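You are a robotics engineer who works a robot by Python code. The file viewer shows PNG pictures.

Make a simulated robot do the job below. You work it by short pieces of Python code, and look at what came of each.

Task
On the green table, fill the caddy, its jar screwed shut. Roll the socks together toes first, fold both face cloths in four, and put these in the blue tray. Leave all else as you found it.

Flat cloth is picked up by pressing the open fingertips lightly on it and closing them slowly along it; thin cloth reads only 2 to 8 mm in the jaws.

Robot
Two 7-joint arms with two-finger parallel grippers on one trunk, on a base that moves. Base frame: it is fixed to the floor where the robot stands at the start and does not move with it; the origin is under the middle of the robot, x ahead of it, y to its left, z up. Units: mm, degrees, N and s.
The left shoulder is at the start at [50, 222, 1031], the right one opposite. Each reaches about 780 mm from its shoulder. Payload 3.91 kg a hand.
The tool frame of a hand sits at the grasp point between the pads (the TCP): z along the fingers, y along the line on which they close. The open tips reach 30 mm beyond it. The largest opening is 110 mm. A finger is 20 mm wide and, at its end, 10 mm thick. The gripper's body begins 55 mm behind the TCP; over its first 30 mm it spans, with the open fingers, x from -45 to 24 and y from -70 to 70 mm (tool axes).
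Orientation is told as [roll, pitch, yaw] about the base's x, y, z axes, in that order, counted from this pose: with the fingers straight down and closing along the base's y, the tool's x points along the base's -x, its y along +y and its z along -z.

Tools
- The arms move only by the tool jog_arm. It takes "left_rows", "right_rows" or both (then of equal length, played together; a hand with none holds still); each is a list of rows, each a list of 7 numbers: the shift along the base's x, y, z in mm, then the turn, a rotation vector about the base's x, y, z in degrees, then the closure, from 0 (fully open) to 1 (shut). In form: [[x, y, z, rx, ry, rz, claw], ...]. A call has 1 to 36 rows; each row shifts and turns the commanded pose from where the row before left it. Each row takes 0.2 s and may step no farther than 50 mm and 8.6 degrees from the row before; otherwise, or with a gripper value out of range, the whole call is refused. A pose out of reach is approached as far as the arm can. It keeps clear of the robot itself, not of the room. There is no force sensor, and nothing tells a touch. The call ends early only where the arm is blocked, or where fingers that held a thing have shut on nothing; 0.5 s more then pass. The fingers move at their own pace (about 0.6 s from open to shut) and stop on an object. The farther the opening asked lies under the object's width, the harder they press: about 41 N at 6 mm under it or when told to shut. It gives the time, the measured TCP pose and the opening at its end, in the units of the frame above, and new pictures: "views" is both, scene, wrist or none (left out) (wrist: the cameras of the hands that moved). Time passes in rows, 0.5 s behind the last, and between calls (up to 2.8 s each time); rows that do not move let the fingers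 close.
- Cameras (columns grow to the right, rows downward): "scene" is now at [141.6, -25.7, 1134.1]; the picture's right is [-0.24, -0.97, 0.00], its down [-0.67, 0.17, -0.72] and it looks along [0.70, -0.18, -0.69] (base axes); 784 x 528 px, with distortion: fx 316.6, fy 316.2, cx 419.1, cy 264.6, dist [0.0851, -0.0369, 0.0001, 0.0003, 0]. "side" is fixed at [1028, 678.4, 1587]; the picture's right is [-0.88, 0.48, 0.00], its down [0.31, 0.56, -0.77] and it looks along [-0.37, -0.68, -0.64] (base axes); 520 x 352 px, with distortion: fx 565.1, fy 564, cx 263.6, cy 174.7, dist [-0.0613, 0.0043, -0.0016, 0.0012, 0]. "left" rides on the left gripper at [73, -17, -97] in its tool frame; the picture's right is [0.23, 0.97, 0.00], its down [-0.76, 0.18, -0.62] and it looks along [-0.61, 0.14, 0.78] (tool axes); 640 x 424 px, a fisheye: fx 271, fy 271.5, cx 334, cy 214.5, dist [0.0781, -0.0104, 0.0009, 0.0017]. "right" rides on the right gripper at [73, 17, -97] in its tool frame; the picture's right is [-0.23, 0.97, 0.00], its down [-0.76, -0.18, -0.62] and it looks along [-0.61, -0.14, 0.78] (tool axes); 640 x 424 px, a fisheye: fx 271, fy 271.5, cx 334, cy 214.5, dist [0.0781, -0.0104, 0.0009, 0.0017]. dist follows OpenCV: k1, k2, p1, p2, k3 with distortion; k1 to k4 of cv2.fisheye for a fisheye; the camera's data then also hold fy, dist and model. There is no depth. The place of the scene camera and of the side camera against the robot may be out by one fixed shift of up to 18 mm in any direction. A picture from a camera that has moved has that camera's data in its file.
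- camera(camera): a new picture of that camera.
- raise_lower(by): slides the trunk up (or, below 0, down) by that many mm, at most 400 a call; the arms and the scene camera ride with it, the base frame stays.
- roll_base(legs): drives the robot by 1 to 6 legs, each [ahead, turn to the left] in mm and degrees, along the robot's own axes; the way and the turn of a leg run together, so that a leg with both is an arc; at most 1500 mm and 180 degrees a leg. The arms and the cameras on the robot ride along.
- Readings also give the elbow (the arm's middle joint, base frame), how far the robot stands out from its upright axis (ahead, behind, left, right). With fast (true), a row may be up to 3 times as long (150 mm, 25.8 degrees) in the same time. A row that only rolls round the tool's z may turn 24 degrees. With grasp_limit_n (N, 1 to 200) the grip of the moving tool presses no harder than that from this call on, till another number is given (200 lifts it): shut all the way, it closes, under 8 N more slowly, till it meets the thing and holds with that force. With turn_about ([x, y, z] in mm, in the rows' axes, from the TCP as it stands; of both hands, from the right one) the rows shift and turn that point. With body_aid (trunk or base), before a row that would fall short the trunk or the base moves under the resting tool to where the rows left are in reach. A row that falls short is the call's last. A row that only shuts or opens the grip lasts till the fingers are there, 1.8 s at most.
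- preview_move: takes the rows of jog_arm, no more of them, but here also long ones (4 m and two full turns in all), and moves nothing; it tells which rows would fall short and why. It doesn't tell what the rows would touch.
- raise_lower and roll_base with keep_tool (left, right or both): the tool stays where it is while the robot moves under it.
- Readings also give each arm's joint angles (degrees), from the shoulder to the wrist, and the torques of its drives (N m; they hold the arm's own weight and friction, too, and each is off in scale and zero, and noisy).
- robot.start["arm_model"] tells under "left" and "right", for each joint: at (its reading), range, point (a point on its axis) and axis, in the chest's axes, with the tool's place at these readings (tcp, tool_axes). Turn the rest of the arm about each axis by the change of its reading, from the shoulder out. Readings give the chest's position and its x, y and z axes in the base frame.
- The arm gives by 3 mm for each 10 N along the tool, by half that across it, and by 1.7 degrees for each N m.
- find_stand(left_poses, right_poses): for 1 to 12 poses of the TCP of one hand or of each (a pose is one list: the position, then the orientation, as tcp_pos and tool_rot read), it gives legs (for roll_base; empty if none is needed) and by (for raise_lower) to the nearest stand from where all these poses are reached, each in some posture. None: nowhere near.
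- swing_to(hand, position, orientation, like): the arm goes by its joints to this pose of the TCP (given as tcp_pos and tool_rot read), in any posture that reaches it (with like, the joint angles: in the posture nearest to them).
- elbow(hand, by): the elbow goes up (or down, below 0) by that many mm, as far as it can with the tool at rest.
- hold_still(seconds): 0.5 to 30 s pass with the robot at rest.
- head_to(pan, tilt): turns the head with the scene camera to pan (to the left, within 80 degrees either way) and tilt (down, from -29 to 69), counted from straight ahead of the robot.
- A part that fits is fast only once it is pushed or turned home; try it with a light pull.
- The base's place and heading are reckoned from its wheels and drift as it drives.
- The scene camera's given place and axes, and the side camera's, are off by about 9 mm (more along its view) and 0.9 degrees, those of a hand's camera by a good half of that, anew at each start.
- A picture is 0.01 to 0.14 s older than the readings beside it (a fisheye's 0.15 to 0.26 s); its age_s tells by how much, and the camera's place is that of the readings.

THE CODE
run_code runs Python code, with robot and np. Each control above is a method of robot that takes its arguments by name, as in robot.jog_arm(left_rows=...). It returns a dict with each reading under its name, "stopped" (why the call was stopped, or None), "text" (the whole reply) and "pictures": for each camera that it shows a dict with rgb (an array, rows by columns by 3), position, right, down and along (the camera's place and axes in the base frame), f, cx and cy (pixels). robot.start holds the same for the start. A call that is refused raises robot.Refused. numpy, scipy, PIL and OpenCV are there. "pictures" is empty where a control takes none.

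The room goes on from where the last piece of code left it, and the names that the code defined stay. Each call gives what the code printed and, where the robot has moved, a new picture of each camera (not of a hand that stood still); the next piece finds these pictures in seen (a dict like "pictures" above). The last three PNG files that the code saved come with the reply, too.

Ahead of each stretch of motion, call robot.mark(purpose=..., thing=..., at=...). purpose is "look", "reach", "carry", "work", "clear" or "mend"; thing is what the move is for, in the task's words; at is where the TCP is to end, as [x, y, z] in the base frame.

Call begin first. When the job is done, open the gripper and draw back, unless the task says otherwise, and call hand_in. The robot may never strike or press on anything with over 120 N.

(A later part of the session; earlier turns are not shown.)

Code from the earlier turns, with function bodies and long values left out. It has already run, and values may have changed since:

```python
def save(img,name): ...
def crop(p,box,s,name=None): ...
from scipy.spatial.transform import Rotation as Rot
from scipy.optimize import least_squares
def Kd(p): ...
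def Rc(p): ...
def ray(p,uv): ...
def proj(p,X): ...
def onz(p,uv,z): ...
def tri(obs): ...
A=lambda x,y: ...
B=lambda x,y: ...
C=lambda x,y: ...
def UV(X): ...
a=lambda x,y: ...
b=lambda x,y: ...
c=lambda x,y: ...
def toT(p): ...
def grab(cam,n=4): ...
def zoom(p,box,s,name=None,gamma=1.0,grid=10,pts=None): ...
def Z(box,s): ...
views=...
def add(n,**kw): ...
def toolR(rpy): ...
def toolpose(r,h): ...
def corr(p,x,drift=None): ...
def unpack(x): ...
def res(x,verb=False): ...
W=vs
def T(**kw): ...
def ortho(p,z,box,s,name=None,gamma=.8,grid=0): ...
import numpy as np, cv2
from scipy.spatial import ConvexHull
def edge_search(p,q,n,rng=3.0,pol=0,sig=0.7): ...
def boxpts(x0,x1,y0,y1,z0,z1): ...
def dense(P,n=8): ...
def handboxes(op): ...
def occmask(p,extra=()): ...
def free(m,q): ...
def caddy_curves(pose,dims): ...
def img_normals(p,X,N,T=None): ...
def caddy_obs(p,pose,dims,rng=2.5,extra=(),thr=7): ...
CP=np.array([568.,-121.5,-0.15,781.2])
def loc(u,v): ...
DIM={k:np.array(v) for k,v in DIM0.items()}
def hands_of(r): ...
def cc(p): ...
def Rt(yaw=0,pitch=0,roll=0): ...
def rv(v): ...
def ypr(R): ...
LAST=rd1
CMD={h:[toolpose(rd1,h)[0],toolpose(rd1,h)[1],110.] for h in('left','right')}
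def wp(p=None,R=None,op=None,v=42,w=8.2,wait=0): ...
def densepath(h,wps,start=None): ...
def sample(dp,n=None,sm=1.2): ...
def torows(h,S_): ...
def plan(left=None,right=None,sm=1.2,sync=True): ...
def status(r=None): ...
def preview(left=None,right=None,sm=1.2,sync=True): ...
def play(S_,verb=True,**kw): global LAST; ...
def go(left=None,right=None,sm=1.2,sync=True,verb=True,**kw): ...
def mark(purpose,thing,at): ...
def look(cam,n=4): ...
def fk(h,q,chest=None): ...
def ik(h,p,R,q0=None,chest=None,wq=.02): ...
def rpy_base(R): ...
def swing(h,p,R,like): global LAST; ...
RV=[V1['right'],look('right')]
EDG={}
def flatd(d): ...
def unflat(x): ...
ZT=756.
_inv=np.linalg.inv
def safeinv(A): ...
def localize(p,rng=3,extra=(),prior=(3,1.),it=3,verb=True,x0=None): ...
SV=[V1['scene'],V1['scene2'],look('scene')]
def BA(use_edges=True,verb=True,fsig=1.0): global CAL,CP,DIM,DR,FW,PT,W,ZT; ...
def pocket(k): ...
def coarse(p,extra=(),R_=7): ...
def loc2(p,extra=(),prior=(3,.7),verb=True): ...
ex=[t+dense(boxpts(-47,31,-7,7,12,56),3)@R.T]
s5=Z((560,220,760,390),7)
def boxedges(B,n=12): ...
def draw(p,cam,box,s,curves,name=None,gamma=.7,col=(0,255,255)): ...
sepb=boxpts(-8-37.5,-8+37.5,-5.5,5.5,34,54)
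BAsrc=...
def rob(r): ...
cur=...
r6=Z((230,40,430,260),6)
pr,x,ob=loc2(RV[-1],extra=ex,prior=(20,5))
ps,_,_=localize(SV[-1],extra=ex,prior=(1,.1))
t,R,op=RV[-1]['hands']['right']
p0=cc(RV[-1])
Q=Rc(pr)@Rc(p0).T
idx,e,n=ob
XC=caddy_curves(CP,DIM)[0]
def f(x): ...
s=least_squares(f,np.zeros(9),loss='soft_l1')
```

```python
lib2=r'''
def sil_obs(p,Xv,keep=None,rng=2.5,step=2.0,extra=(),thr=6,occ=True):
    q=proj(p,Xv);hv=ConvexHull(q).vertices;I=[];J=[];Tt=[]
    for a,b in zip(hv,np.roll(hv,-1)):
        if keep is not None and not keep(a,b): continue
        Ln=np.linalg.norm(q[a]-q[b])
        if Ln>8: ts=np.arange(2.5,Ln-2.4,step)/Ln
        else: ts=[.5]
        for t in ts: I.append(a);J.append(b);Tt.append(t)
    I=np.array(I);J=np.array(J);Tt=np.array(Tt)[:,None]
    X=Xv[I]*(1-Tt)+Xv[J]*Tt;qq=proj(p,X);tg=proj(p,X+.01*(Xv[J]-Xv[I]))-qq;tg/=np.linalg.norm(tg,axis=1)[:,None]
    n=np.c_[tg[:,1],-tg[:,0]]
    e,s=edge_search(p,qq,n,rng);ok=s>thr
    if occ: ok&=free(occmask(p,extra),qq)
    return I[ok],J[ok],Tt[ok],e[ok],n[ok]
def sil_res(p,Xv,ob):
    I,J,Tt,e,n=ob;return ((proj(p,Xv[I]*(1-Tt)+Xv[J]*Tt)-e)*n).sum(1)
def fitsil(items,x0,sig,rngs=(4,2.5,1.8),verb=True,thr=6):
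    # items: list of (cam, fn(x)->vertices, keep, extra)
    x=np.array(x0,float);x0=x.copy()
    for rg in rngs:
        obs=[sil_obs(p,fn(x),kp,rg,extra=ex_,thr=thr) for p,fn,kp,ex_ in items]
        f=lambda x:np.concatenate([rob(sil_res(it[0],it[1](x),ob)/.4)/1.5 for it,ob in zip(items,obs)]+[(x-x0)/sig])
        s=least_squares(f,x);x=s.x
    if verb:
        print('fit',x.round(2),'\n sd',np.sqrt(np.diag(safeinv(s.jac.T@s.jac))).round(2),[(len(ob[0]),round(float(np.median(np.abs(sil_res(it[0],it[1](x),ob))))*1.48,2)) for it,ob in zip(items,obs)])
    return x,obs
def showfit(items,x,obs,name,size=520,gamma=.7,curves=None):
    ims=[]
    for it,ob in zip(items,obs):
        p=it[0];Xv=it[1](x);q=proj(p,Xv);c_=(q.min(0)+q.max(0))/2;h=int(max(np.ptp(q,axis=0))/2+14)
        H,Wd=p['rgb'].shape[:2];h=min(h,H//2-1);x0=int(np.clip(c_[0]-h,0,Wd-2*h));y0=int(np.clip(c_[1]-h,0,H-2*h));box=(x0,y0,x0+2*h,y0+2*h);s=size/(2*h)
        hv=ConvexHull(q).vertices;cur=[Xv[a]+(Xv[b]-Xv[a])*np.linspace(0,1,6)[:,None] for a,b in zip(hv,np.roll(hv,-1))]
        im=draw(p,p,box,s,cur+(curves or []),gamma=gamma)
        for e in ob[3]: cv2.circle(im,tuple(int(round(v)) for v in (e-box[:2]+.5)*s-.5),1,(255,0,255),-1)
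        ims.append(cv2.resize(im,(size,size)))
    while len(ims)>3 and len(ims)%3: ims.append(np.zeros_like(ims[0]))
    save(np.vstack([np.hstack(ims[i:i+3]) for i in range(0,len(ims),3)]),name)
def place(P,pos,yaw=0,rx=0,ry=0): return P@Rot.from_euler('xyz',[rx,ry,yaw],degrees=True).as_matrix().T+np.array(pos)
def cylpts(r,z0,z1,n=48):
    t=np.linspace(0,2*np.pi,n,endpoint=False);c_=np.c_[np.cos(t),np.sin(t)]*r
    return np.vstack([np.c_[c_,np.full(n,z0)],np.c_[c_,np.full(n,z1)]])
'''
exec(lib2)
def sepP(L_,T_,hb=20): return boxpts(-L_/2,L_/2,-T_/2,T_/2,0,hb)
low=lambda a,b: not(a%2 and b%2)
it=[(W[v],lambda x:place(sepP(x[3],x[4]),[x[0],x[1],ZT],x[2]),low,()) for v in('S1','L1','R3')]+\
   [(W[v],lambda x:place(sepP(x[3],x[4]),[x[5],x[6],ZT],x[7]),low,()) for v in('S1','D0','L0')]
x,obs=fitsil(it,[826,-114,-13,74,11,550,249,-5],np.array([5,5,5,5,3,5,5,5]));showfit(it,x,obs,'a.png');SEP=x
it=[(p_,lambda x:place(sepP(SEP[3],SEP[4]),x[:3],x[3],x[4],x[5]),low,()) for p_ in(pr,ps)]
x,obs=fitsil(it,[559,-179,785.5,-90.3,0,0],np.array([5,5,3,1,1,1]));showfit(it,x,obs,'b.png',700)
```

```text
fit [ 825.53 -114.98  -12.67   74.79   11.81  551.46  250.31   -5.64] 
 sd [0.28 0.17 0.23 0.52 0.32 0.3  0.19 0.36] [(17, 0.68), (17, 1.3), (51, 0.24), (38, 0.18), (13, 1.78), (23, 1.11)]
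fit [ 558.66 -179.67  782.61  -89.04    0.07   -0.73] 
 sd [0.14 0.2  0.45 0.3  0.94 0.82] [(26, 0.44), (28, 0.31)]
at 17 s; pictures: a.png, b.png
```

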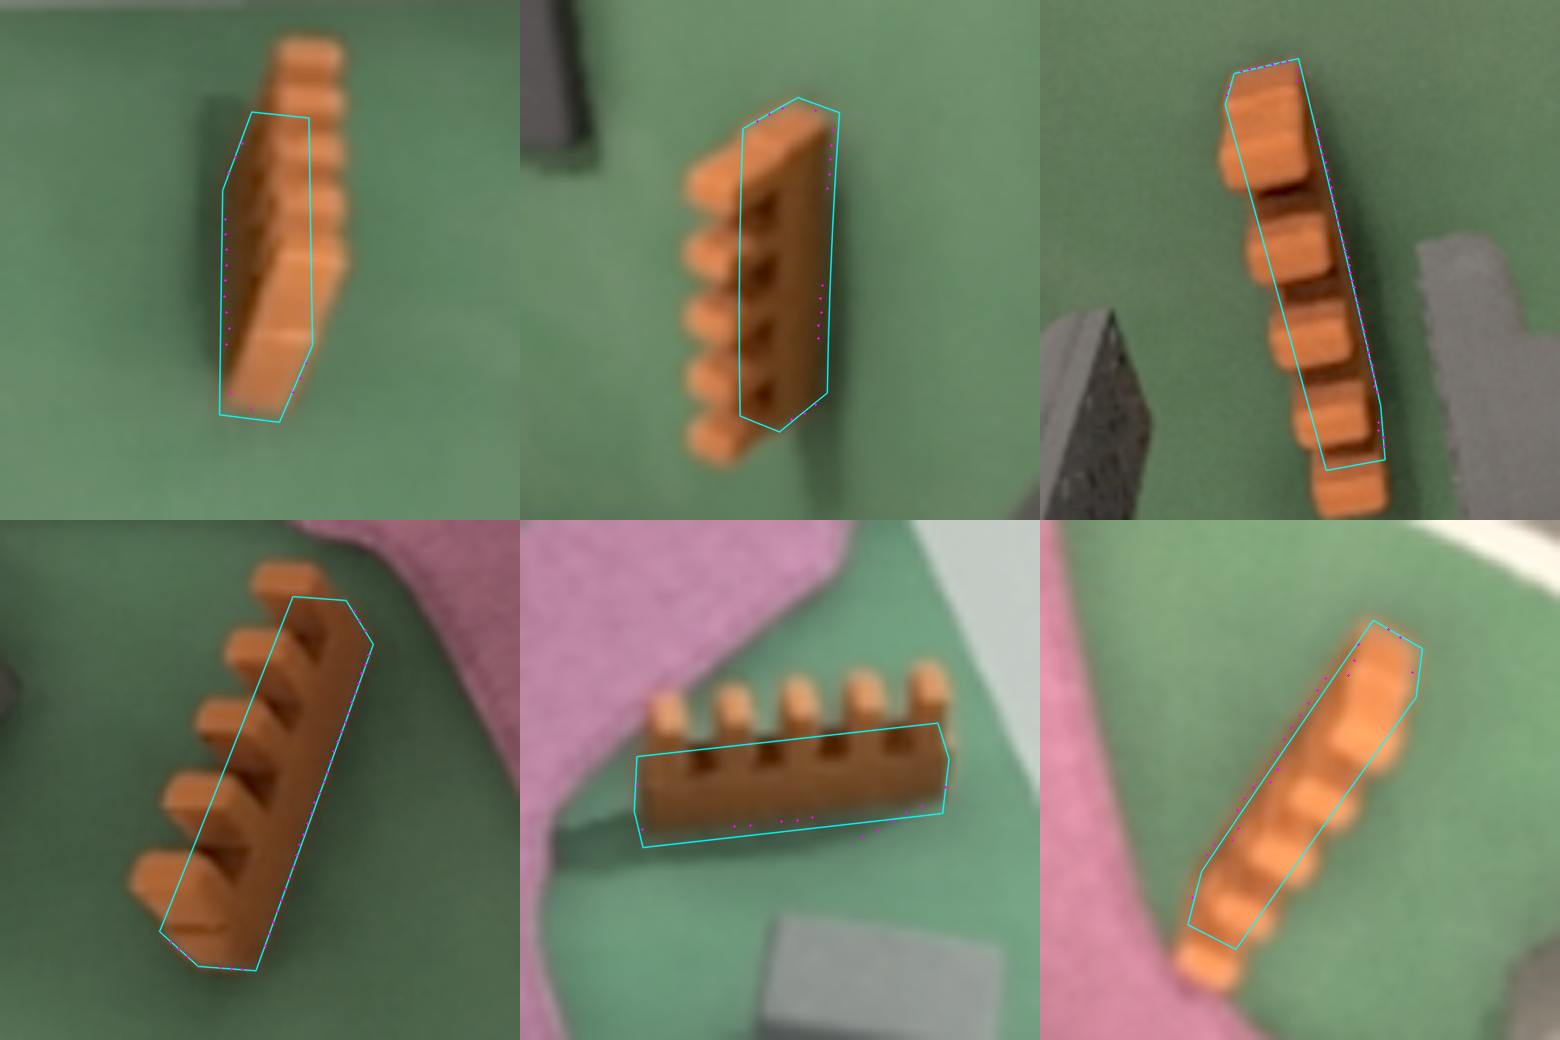

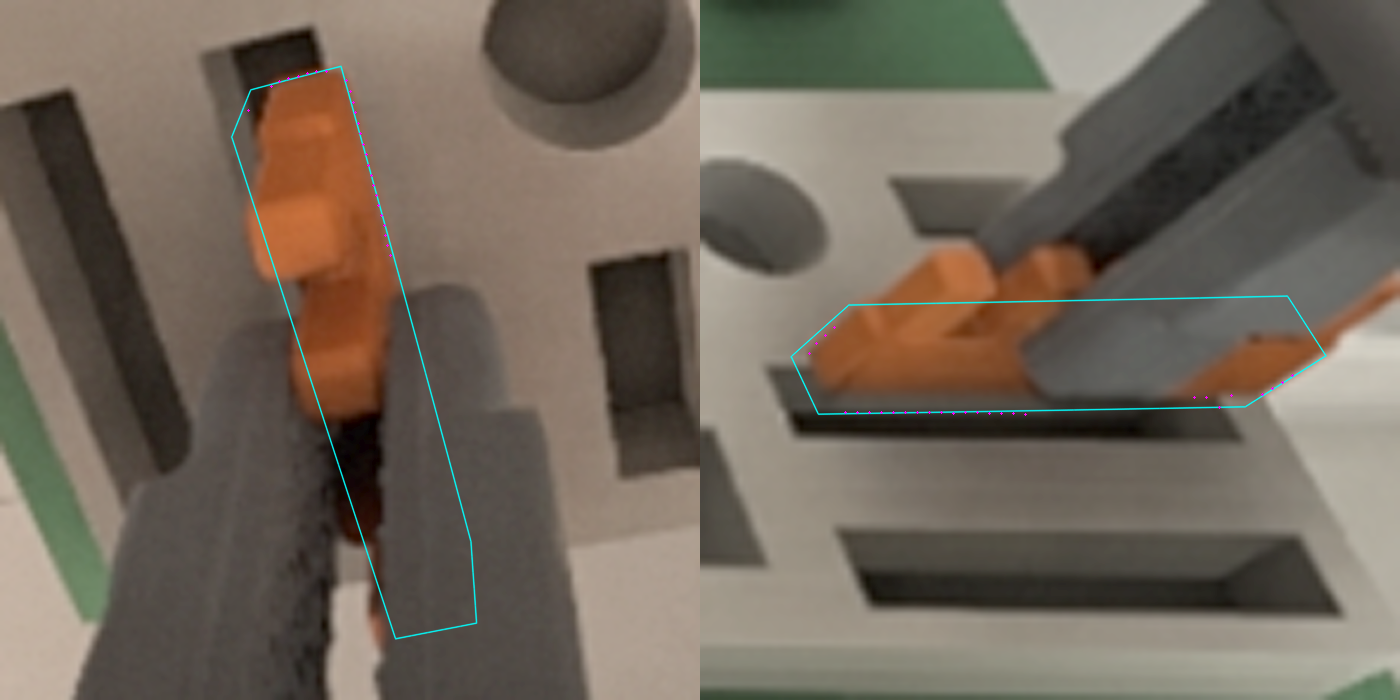

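```python
def featimg(p,w):
    q=dict(p);g=p['rgb'].astype(np.float32)@np.array(w,np.float32);q['rgb']=np.repeat(g[...,None],3,2);q['orig']=p['rgb'];return q
lib2=lib2.replace("e,s=edge_search(p,qq,n,rng);ok=s>thr","e,s=edge_search(p,qq,n,rng) if FEAT is None else edge_search(featimg(p,FEAT),qq,n,rng,pol=-1);ok=s>thr")
exec(lib2);FEAT=(1,-1,0)
it=[(W[v],lambda x:place(sepP(x[3],x[4],x[8]),[x[0],x[1],ZT],x[2]),low,()) for v in('S1','L1','R3')]+\
   [(W[v],lambda x:place(sepP(x[3],x[4],x[8]),[x[5],x[6],ZT],x[7]),low,()) for v in('S1','D0')]
x,obs=fitsil(it,[826,-114,-13,74,11,551,250,-5,18],np.array([5,5,5,5,3,5,5,5,2]));SEP=x;showfit(it,x,obs,'a.png')
it=[(p_,lambda x:place(sepP(x[6],x[7],17),x[:3],x[3],x[4],x[5]),low,()) for p_ in(pr,ps)]
x,obs=fitsil(it,[559.5,-179,787,-90.3,0,0,74,10.5],np.array([5,5,3,1,1,1,1,1]));showfit(it,x,obs,'b.png',700)
```

```text
fit [ 826.32 -113.54  -12.72   75.8     8.49  550.29  248.73   -5.45   18.  ] 
 sd [0.37 0.21 0.2  0.69 0.39 0.44 0.19 0.36 2.  ] [(14, 0.64), (24, 1.24), (52, 0.42), (35, 0.17), (20, 0.17)]
fit [ 559.44 -179.12  785.49  -91.07    0.15    0.13   75.33    9.36] 
 sd [0.19 0.45 0.56 0.38 0.95 0.8  0.79 0.28] [(27, 0.2), (24, 0.23)]
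at 17 s; pictures: a.png, b.png
```

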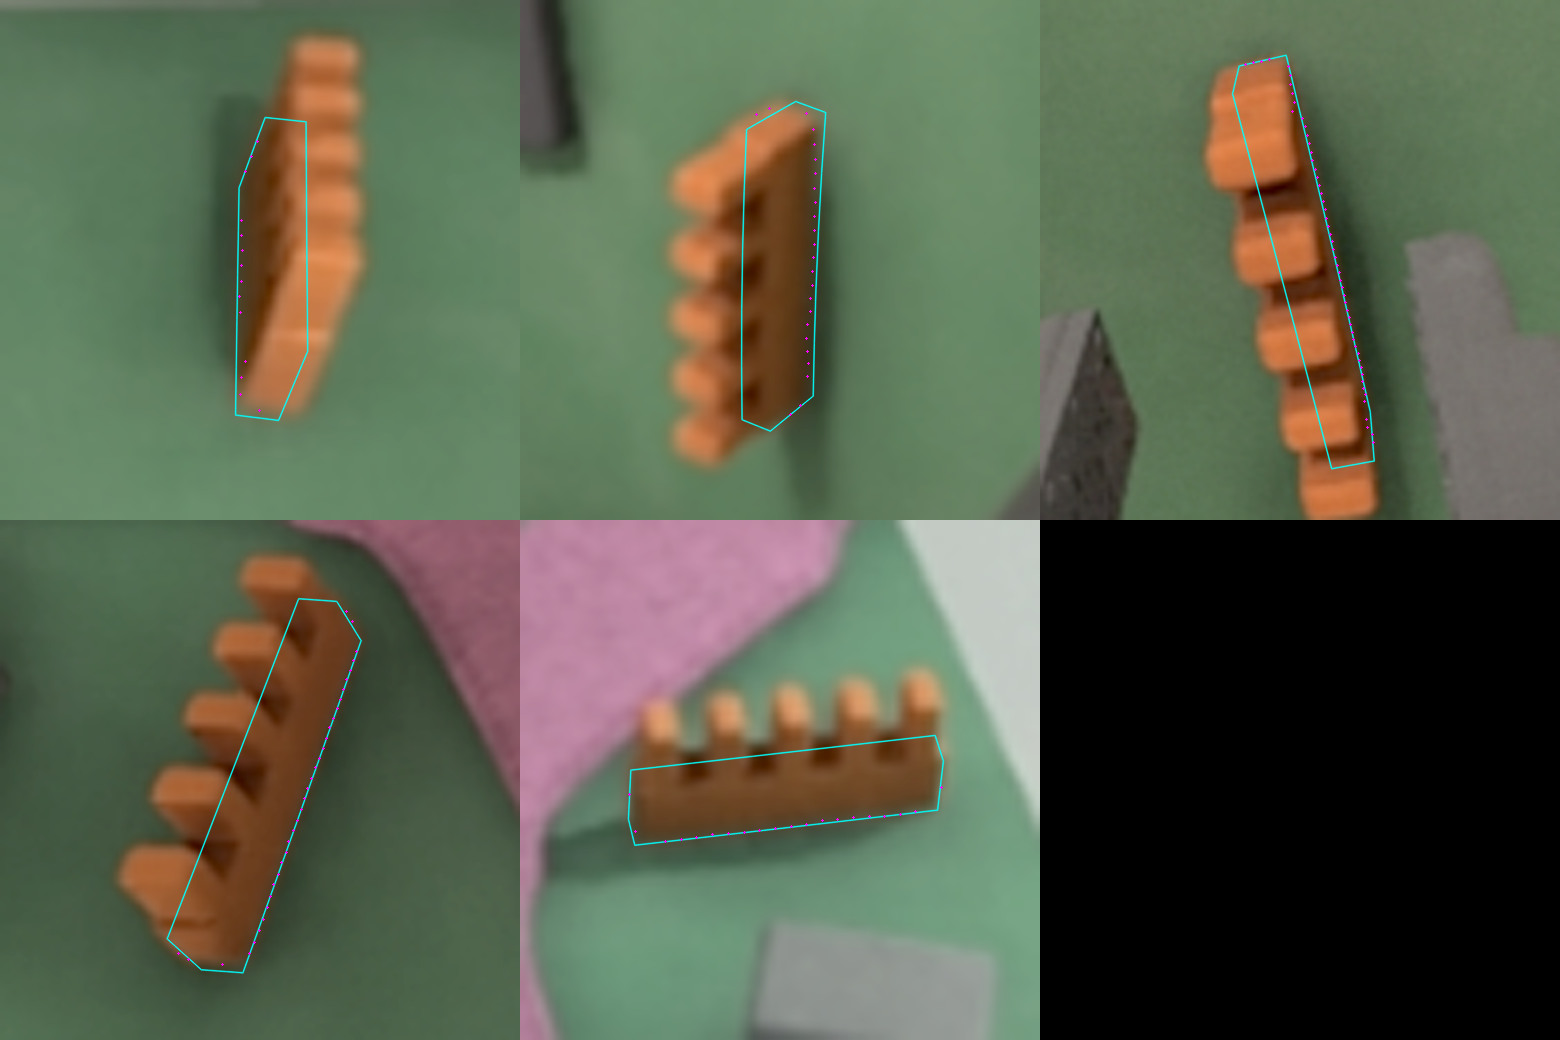

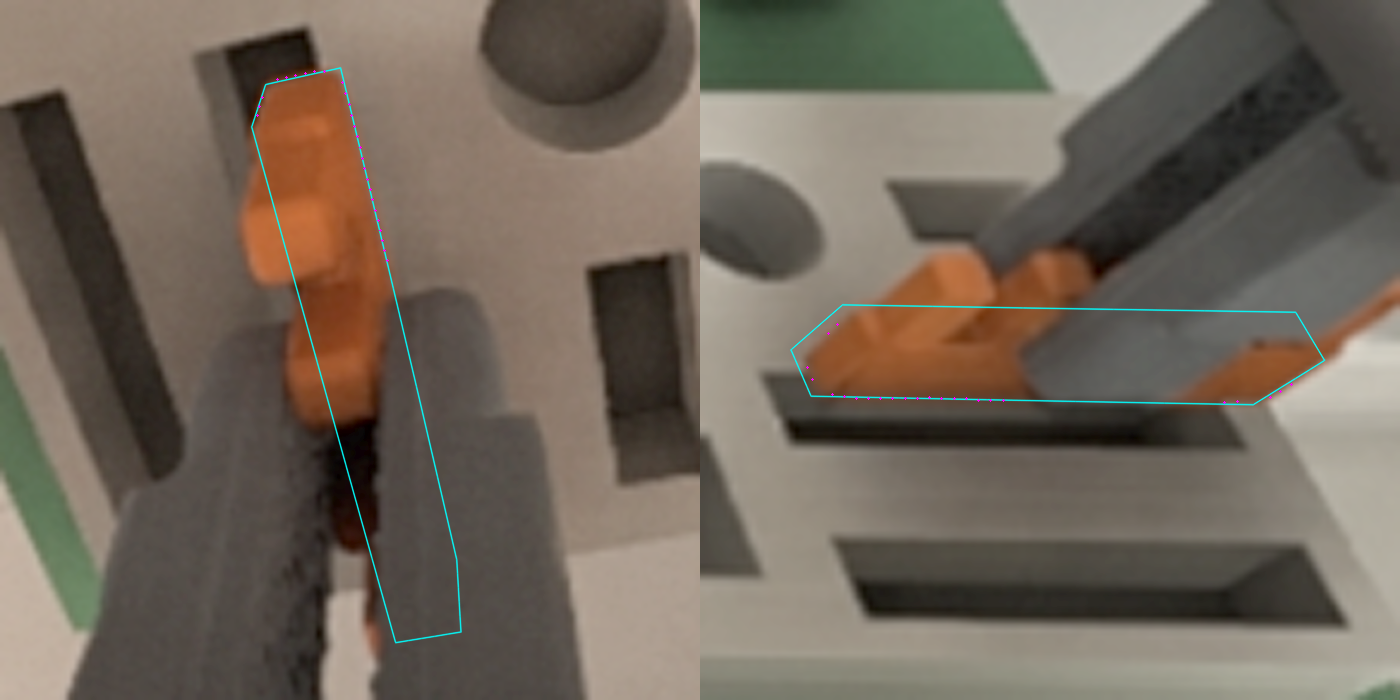

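```python
_o=np.array([[np.cos(a)*np.cos(b),np.sin(a)*np.cos(b),np.sin(b)] for b in np.radians([0,30,60]) for a in np.radians([0,30,60,90])]+[[0,0,1.]])
def rbox(L_,T_,H_,r):
    return np.vstack([(np.array([L_/2-r,T_/2-r,H_/2-r])+r*_o)*[sx,sy,sz] for sx in(-1,1) for sy in(-1,1) for sz in(-1,1)])+[0,0,H_/2]
lowr=lambda a,b: not((a//13)%2 and (b//13)%2)
it=[(p_,lambda x:place(rbox(x[6],x[7],18,x[8]),x[:3],x[3],x[4],x[5]),lowr,()) for p_ in(pr,ps)]
x,obs=fitsil(it,[559.3,-178.5,787,-90.5,0,0,75,11.5,1.5],np.array([5,5,3,1,1,1,1.5,.5,.7]));showfit(it,x,obs,'b.png',700)
print(pocket('sa'),CP,DIM['sa'])
it=[(W[v],lambda x:place(rbox(x[3],x[4],18,1.5),[x[0],x[1],x[5]],x[2]),lowr,()) for v in('S1','R2','R3')]
x2,obs=fitsil(it,[826,-114.5,-13,75,11.5,757],np.array([5,5,5,1,.5,3]));showfit(it,x2,obs,'a.png')
```

```text
fit [ 559.04 -178.87  786.21  -90.88    0.02    0.03   76.18   10.96    2.38] 
 sd [0.21 0.54 0.69 0.4  0.98 0.78 1.   0.35 0.47] [(27, 0.13), (26, 0.2)]
[ 554.34 -175.46  782.33] [ 567.19 -120.11   -0.56  782.33] [-12.31 -55.47   7.27  39.04]
fit [ 824.49 -114.45  -12.58   74.74   12.13  760.61] 
 sd [0.5  0.19 0.19 0.94 0.27 0.53] [(27, 0.22), (34, 0.27), (54, 0.25)]
at 17 s; pictures: b.png, a.png
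```

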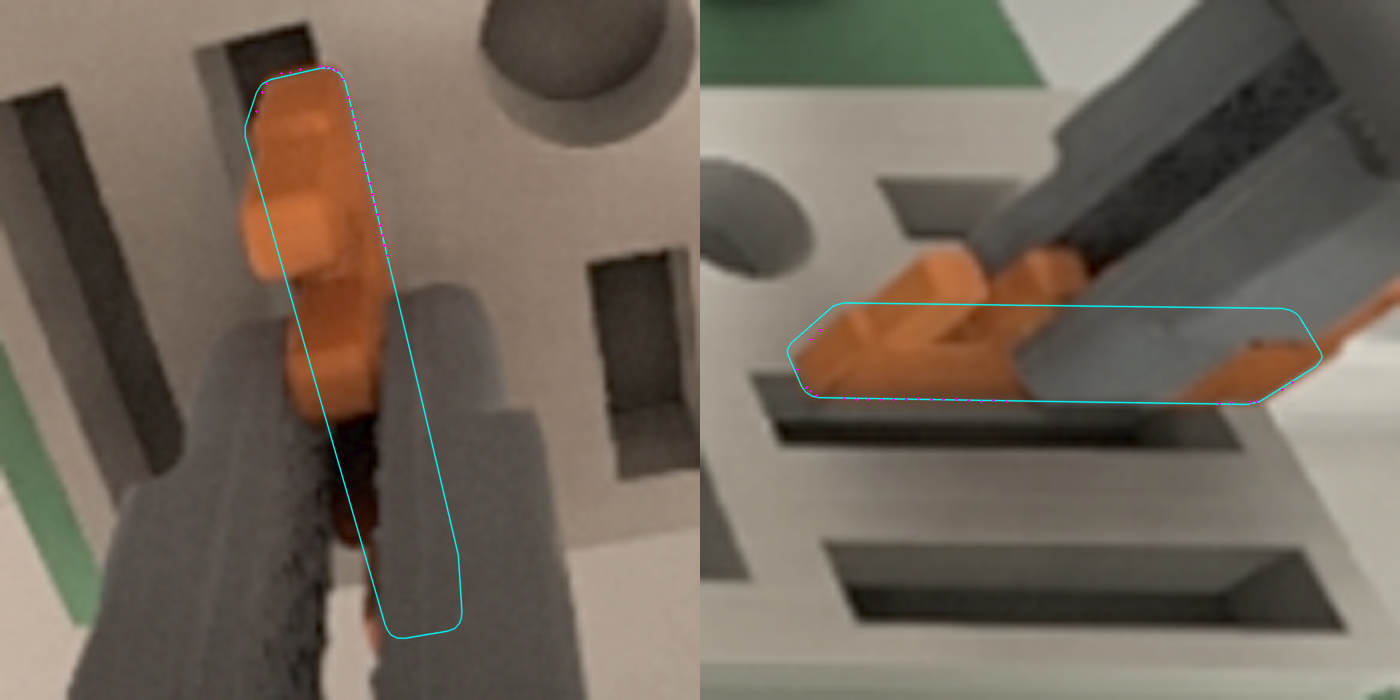

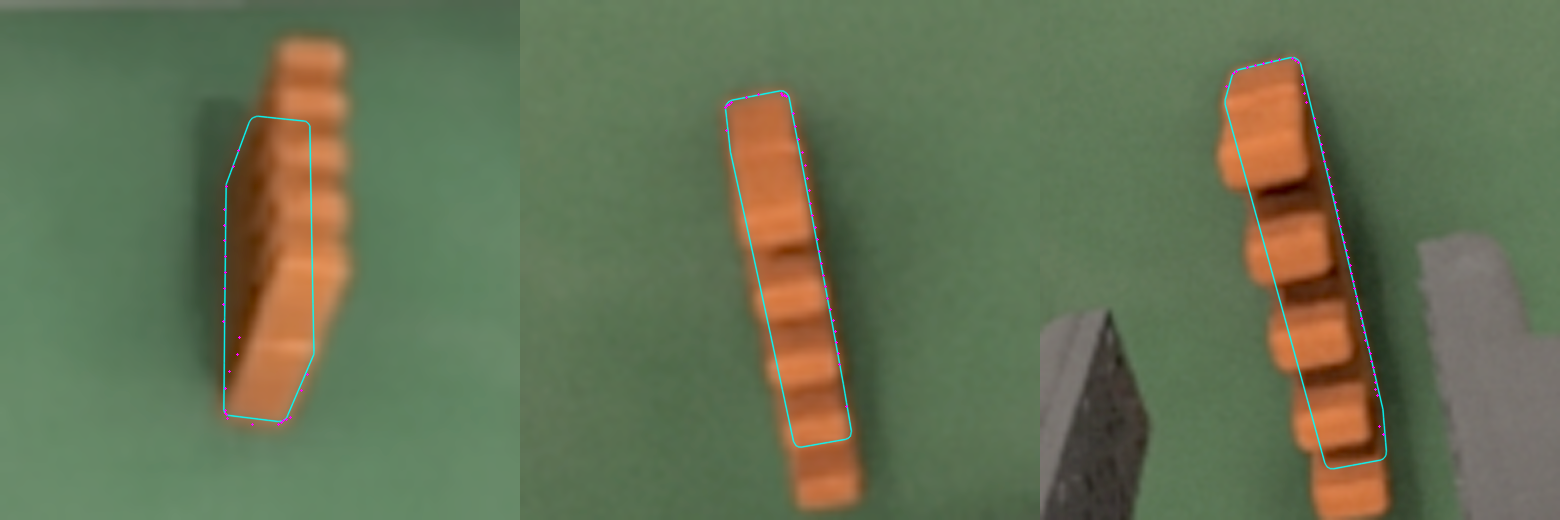

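```python
c0=CMD['right'][0].copy()
go(right=[wp(c0+[-4.7,3.0,-2.0],v=10)],views='none')
RV.append(look('right'));SV.append(look('scene'))
def inhand(h,B): t,R,_=hands_of(LAST)[h];return [t+dense(B,3)@R.T]
ex=inhand('right',boxpts(-47,31,-7,7,12,56))
pr,x,ob=loc2(RV[-1],extra=ex,prior=(5,1));ps,_,_=localize(SV[-1],extra=ex,prior=(1,.1))
it=[(p_,lambda x:place(rbox(x[6],x[7],18,x[8]),x[:3],x[3],x[4],x[5]),lowr,()) for p_ in(pr,ps)]
x,obs=fitsil(it,[554.4,-175.8,784.5,-90.5,0,0,75,11.5,1.5],np.array([5,5,3,1,1,1,1.5,.5,.7]),rngs=(2.5,1.8));showfit(it,x,obs,'b.png',750)
print(pocket('sa'))
```

```text
L [ 701.4  197.7 1019.1] ypr [0.2 0.  0. ] op 109.8 | err [-0.   0.1  0. ] [0. 0. 0.] | q [121, 29, -99, 90, -63, 96, -120] tq [10.56, -0.44, 7.41, -3.33, 0.02, 0.09, -0.07]
R [ 552.5 -167.   840.1] ypr [-90.3   0.2  -0.2] op 8.4 | err [-0.1 -0.4  0.2] [ 0.2  0.2 -0.1] | q [122, 72, -124, 139, -87, 80, -25] tq [5.01, -3.76, 4.07, 0.35, -0.01, -0.03, -0.02]
t 17.4 chest [ 263.5   84.2 1031. ] stopped: None
right n 248 rms 0.17 [ 0.3   0.67  2.48 -0.02  0.37  0.25]
scene n 322 rms 0.12 [-0.23 -0.57  0.45 -0.06  0.03  0.01]
fit [ 553.41 -175.62  785.81  -90.4    -0.09   -0.28   75.41   10.17    2.45] 
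 sd [0.2  0.56 0.62 0.39 0.97 0.79 1.06 0.31 0.43] [(27, 0.17), (27, 0.14)]
[ 554.34 -175.46  782.33]
at 17 s; pictures: scene, right, side, b.png
```

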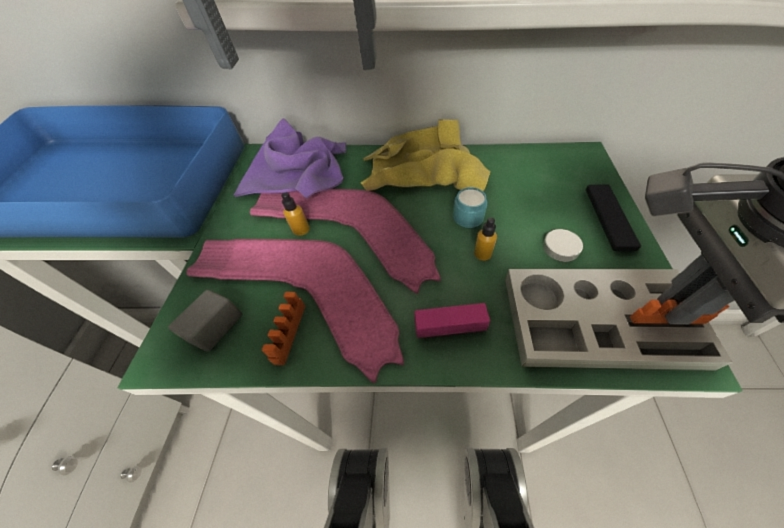

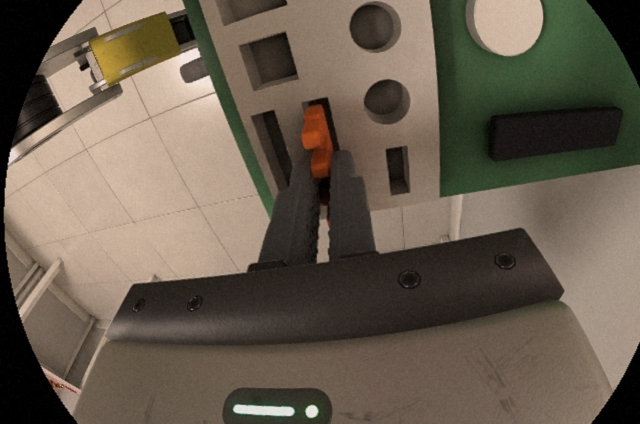

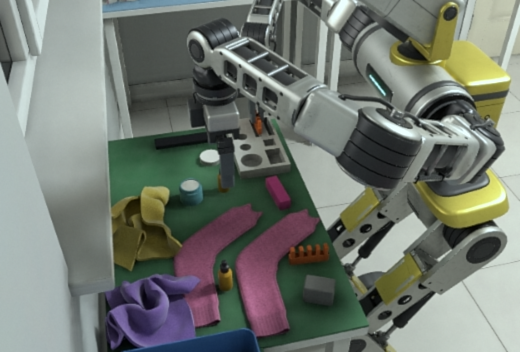

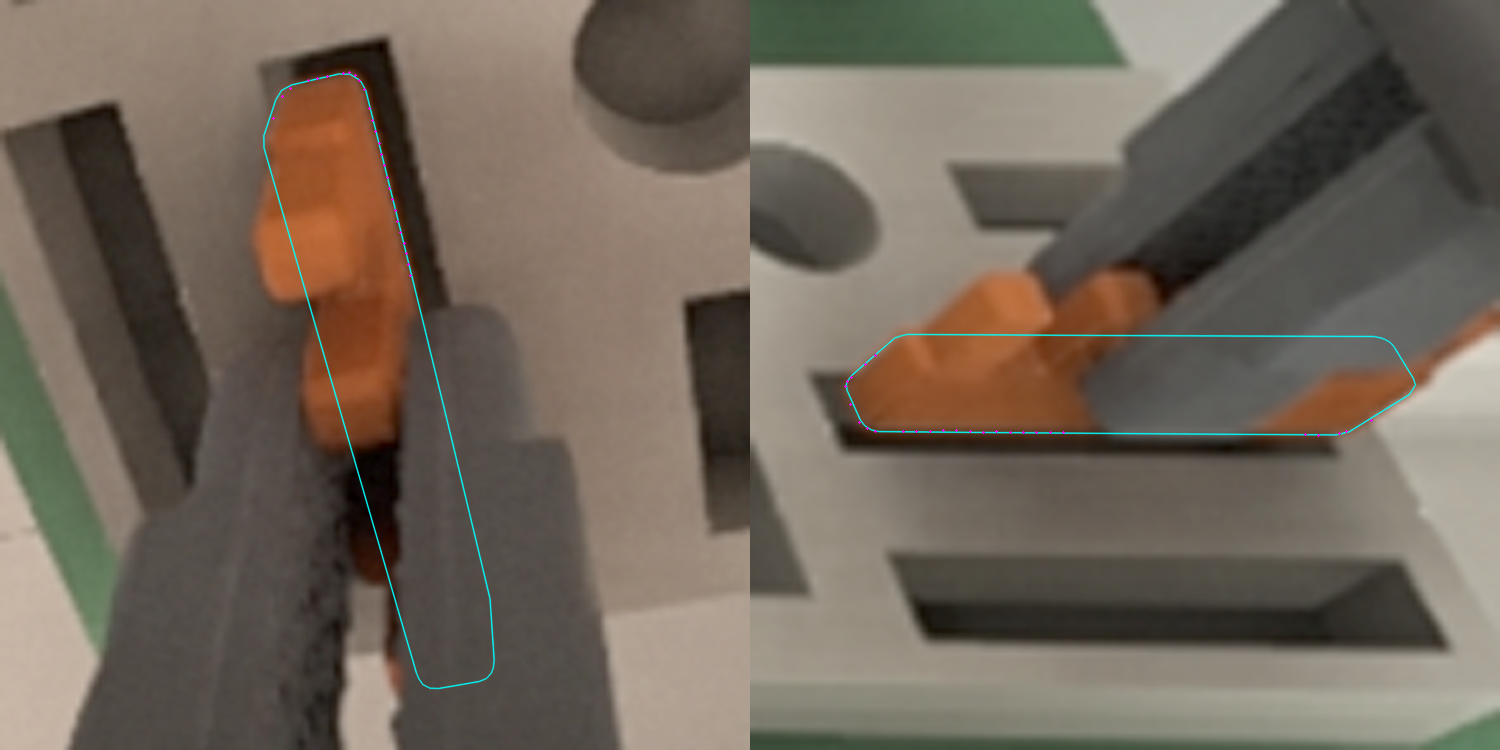

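```python
for p in RV[-2:]:
    t,R,_=p['hands']['right'];q,x,ob=loc2(p,extra=[t+dense(boxpts(-47,31,-7,7,12,56),3)@R.T],prior=(5,1))
    print(p['position'],t,q['position'],Rot.from_matrix(Rc(q)@Rc(p).T).as_rotvec(degrees=True),p['f'],p['cx'],p['cy'],p['age_s'])
for i in range(6):
    r=robot.camera(camera='right');p=toT(r['pictures']['right']);p['cam']='right';p['hands']=hands_of(LAST)
    q,x,ob=localize(p,extra=ex,prior=(5,1),x0=np.array([.3,.67,2.48,0,.37,.25]),verb=False);print(p['position'],q['position'],p['age_s'])
```

```text
right n 249 rms 0.16 [ 2.42  1.86 -1.96  0.14  0.39  0.32]
[575.18 -97.09 939.4 ] [ 556.86 -170.04  841.5 ] [ 580.86 -102.3   942.79] [ 0.31 -0.57  0.36] 271.0 334.0 214.5 0.251
right n 248 rms 0.17 [ 0.3   0.67  2.48 -0.02  0.37  0.25]
[570.92 -94.   938.  ] [ 552.51 -166.98  840.1 ] [ 574.1  -100.48  937.18] [ 0.17 -0.47  0.41] 271.0 334.0 214.5 0.247
[570.92 -94.   938.  ] [ 573.97 -100.43  937.19] 0.247
[570.92 -94.   938.  ] [ 574.21 -100.43  937.17] 0.247
[570.92 -94.   938.  ] [ 574.01 -100.5   937.19] 0.247
[570.92 -94.   938.  ] [ 574.02 -100.46  937.18] 0.247
[570.92 -94.   938.  ] [ 574.14 -100.46  937.19] 0.247
[570.92 -94.   938.  ] [ 574.01 -100.57  937.2 ] 0.247
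at 17 s; pictures: none, as the robot has not moved
```

```python
def rest(s=0.5):
    global LAST
    LAST=robot.hold_still(seconds=s);return LAST
rest();status()
RV.append(look('right'));SV.append(look('scene'))
pr,x,ob=loc2(RV[-1],extra=ex,prior=(5,1));print(RV[-1]['position'],pr['position']);ps,_,_=localize(SV[-1],extra=ex,prior=(1,.1))
it=[(p_,lambda x:place(rbox(x[6],x[7],18,x[8]),x[:3],x[3],x[4],x[5]),lowr,()) for p_ in(pr,ps)]
x,obs=fitsil(it,[554.,-175.8,785.5,-90.5,0,0,75,11.5,1.5],np.array([5,5,3,1,1,1,1.5,.5,.7]),rngs=(2.5,1.8));showfit(it,x,obs,'b.png',750)
```

```text
L [ 701.4  197.6 1019.1] ypr [0.2 0.  0. ] op 109.8 | err [0. 0. 0.] [0. 0. 0.] | q [121, 29, -99, 90, -63, 96, -120] tq [10.4, -0.18, 7.53, -3.39, 0.03, 0.11, -0.04]
R [ 552.6 -167.   840. ] ypr [-90.3   0.2  -0.2] op 8.4 | err [ 0.  -0.4  0.1] [ 0.2  0.2 -0.1] | q [122, 72, -124, 139, -87, 80, -25] tq [5.44, -3.51, 4.11, 0.21, 0.05, 0.01, -0.07]
t 17.9 chest [ 263.5   84.2 1031. ] stopped: None
right n 249 rms 0.2 [-2.26 -0.62  2.29 -0.02  0.38  0.22]
[570.92 -94.   938.  ] [571.86 -98.79 936.54]
scene n 320 rms 0.13 [-0.31 -0.53  0.46 -0.05  0.03  0.  ]
numpy/_core/fromnumeric.py:3860: RuntimeWarning: Mean of empty slice.
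  return _methods._mean(a, axis=axis, dtype=dtype,
fit [ 554.2  -176.79  785.3   -90.22    0.16   -0.17   75.1    10.92    2.13] 
 sd [1.26 2.08 2.52 0.5  0.98 0.87 1.12 0.42 0.62] [(0, nan), (29, 0.21)]
at 18 s; pictures: scene, side, b.png
```

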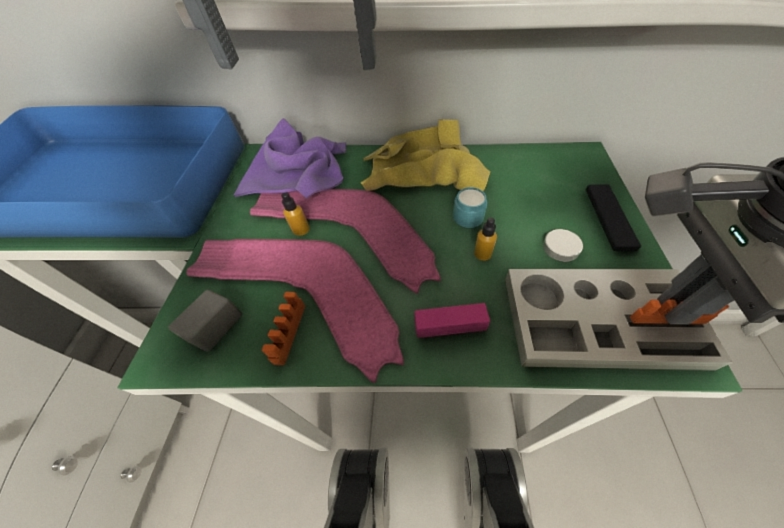

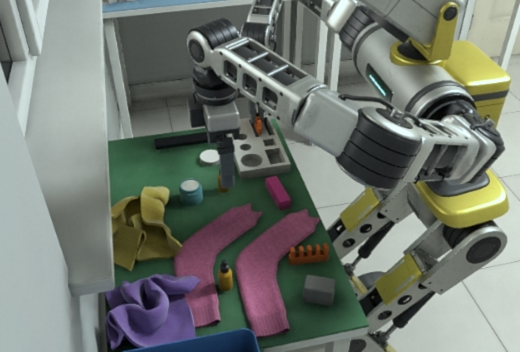

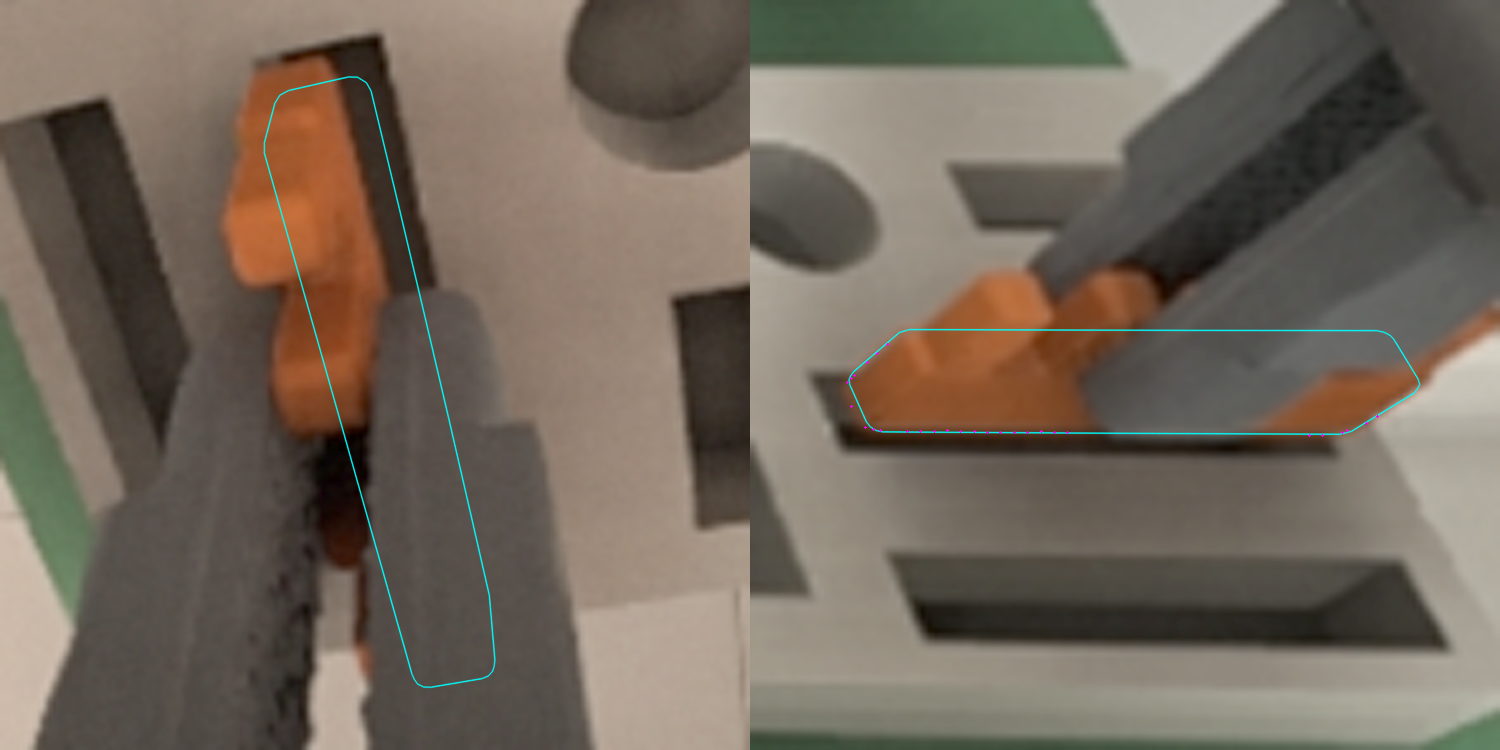

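```python
BAsrc=BAsrc.replace("(np.array(VSIG)*(.3 if v[0] in 'SD' else 1))","(np.array(VSIG)*(.3 if v[0] in 'SD' else 20 if v in STALE else 1))")
STALE={'R2','R3','R4'};VSIG=[.5]*3+[.15]*3
exec(BAsrc)
views['R5']=RV[-1];EDG['R5']=ob
BA()
for v in('S1','R1','R2','R4','R5'): EDG[v]=caddy_obs(W[v],CP,DIM,rng=1.5,extra=ex if v=='R5' else [views['R4']['hands']['right'][0]+dense(boxpts(-47,31,-7,7,12,56),3)@views['R4']['hands']['right'][1].T] if v=='R4' else ())
BA(verb=False)
pr,x,ob=loc2(RV[-1],extra=ex,prior=(5,1));ps,_,_=localize(SV[-1],extra=ex,prior=(1,.1))
t,R,_=RV[-1]['hands']['right'];c_=t+R@[-8,0,54];print(c_,pocket('sa'),CP)
it=[(p_,lambda x:place(rbox(x[6],x[7],18,x[8]),x[:3],x[3],x[4],x[5]),lowr,()) for p_ in(pr,ps)]
x,obs=fitsil(it,list(c_)+[-90.5,0,0,75,11.5,1.5],np.array([5,5,3,1,1,1,1.5,.5,.7]),rngs=(4,2.5,1.8));showfit(it,x,obs,'b.png',750)
```

```text
S0 pts 0.38  [-0.    0.03 -0.01 -0.02 -0.01  0.01]
D0 pts 0.34  [ 0.  0.  0. -0.  0.  0.]
R0 pts 0.29  [ 0.1   0.14  0.07 -0.07  0.01 -0.04]
L0 pts 0.30  [-0.16  0.06  0.03 -0.05 -0.03 -0.  ]
S1 pts 0.28 edges n=427 -0.01+-0.13 [-0.   -0.03  0.01  0.02  0.01 -0.01]
R1 pts 0.36 edges n=523 0.15+-0.19 [ 0.05  0.08 -0.23 -0.04  0.06 -0.02]
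L1 pts 0.32  [-0.02  0.1  -0.17 -0.    0.02 -0.07]
R2 pts 0.38 edges n=168 -0.09+-0.17 [ 1.25 -0.63 -0.85  0.75  0.24 -0.13]
R3 pts 0.35  [-0.89 -3.27 -5.24 -0.72 -0.44 -0.23]
R4 edges n=234 -0.01+-0.19 [ 4.79  2.7  -4.3   0.3   0.12  0.17]
R5 edges n=249 -0.08+-0.18 [ 0.31  0.14 -0.19  0.07  0.06  0.05]
[ 0.1 -1. ][0.4 0.1][-2.  -0.6][-1.2 -0.1][ 0.5 -0.8][0.5 0.3][-0.   1.2][-0.6 -0.7][0.6 0. ][ 0.8 -0.1][-1.1  0.9][-0.2 -0.5][ 0.2 -1. ][ 0.7 -1. ][-1.3 -0.4][-0.7 -2.3][ 0.5 -1.1]
{'scene': [-7.01, 2.74, -0.21, 0.07, -0.27, 0.45], 'left': [2.01, 4.44, 10.19, -0.34, 0.24, -0.19], 'right': [3.15, 2.36, 3.97, 0.07, 0.42, -0.41], 'side': [3.1, 3.78, 1.01, -0.44, 0.5, 0.09]} 
sd [0.92 0.88 0.74 0.09 0.11 0.1  0.5  0.64 0.74 0.2  0.15 0.13 0.45 0.5  0.67 0.13 0.14 0.12 5.06 3.91 4.09 0.18 0.23 0.23 0.82 1.17 0.1  1.22 0.45 0.48 0.12
 0.91] 
ZT 758.8277938660912 CP [ 567.87 -120.31   -0.42  783.67] FW [ 9.34 29.92] [-1.76 -0.45 -0.06]
right n 252 rms 0.15 [ 0.18  0.4  -0.09  0.16  0.1   0.08]
scene n 319 rms 0.13 [-0.15 -0.39  0.28 -0.03  0.05  0.01]
[ 552.38 -174.76  785.97] [ 555.32 -175.18  783.65] [ 567.87 -120.31   -0.42  783.65]
fit [ 552.61 -172.69  790.53  -90.25   -0.15   -0.2    74.53   10.01    2.55] 
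 sd [0.2  0.68 0.64 0.39 0.98 0.82 1.29 0.31 0.44] [(28, 0.17), (24, 0.15)]
at 18 s; pictures: b.png
```

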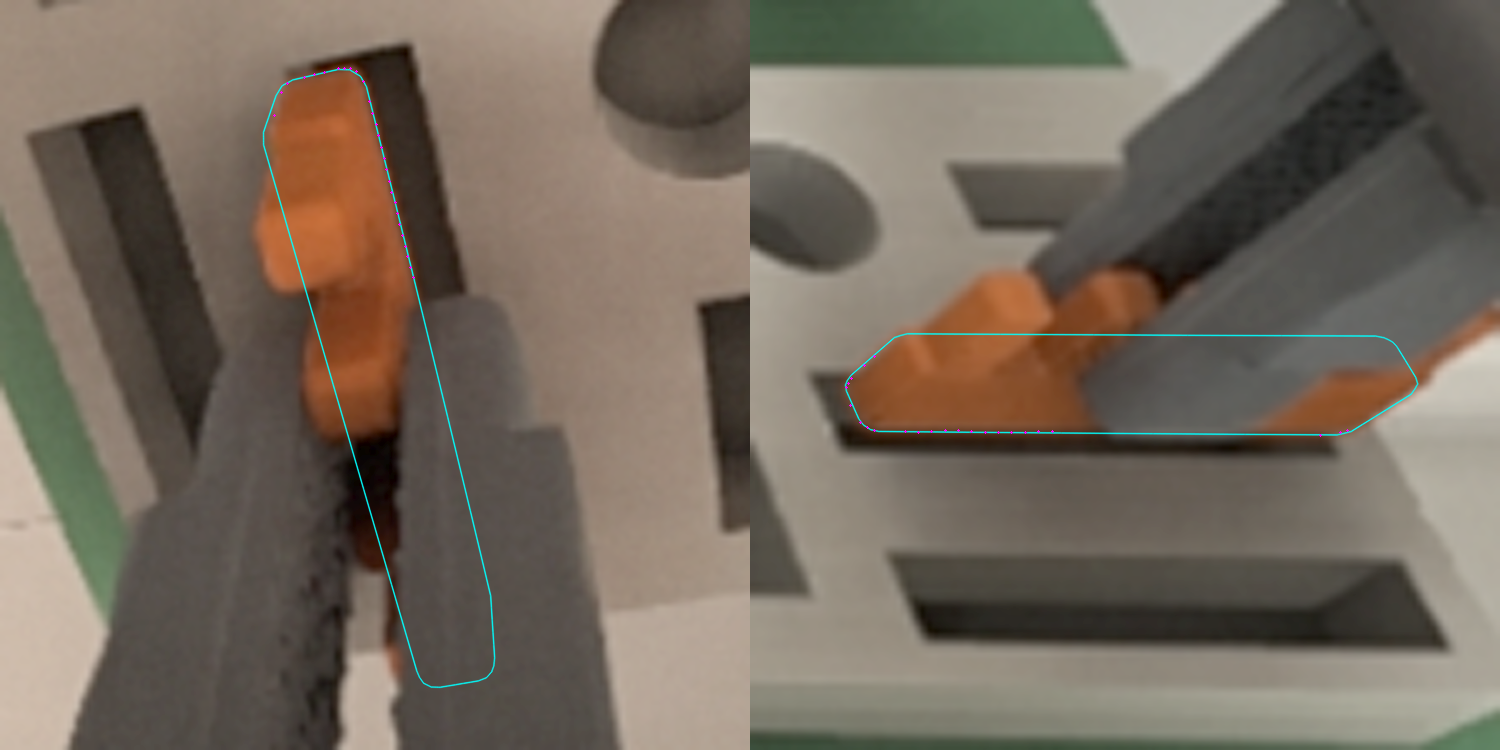

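```python
def go(left=None,right=None,sm=1.2,sync=True,verb=True,hold=2,**kw):
    S_=plan(left,right,sm,sync)
    for h in S_: S_[h]=S_[h]+[S_[h][-1]]*hold
    kw.setdefault('views','none')
    return play(S_,verb,**kw)
c0=CMD['right'][0].copy()
go(right=[wp(c0+[2.7,-1.7,-2.0],v=4),wp(c0+[2.7,-1.7,-11.0],v=5)],sm=.6)
p1=look('right');p2=look('scene')
save(np.hstack([zoom(p1,(250,60,400,210),5,gamma=.7),zoom(p2,(600,240,750,390),5,gamma=.7)]),'a.png')
```

```text
L [ 701.4  197.6 1019.1] ypr [0.2 0.  0. ] op 109.8 | err [0. 0. 0.] [0. 0. 0.] | q [121, 29, -99, 90, -63, 96, -120] tq [10.47, -0.29, 7.53, -3.58, 0.02, 0.1, -0.05]
R [ 555.2 -168.6  828.9] ypr [-90.3   0.3  -0.3] op 8.4 | err [-0.  -0.4  0. ] [ 0.3  0.3 -0.1] | q [120, 72, -125, 139, -89, 79, -26] tq [5.14, -3.11, 4.11, 0.72, -0.06, -0.01, -0.03]
t 19.2 chest [ 263.5   84.2 1031. ] stopped: None
at 19 s; pictures: scene, right, side, a.png
```

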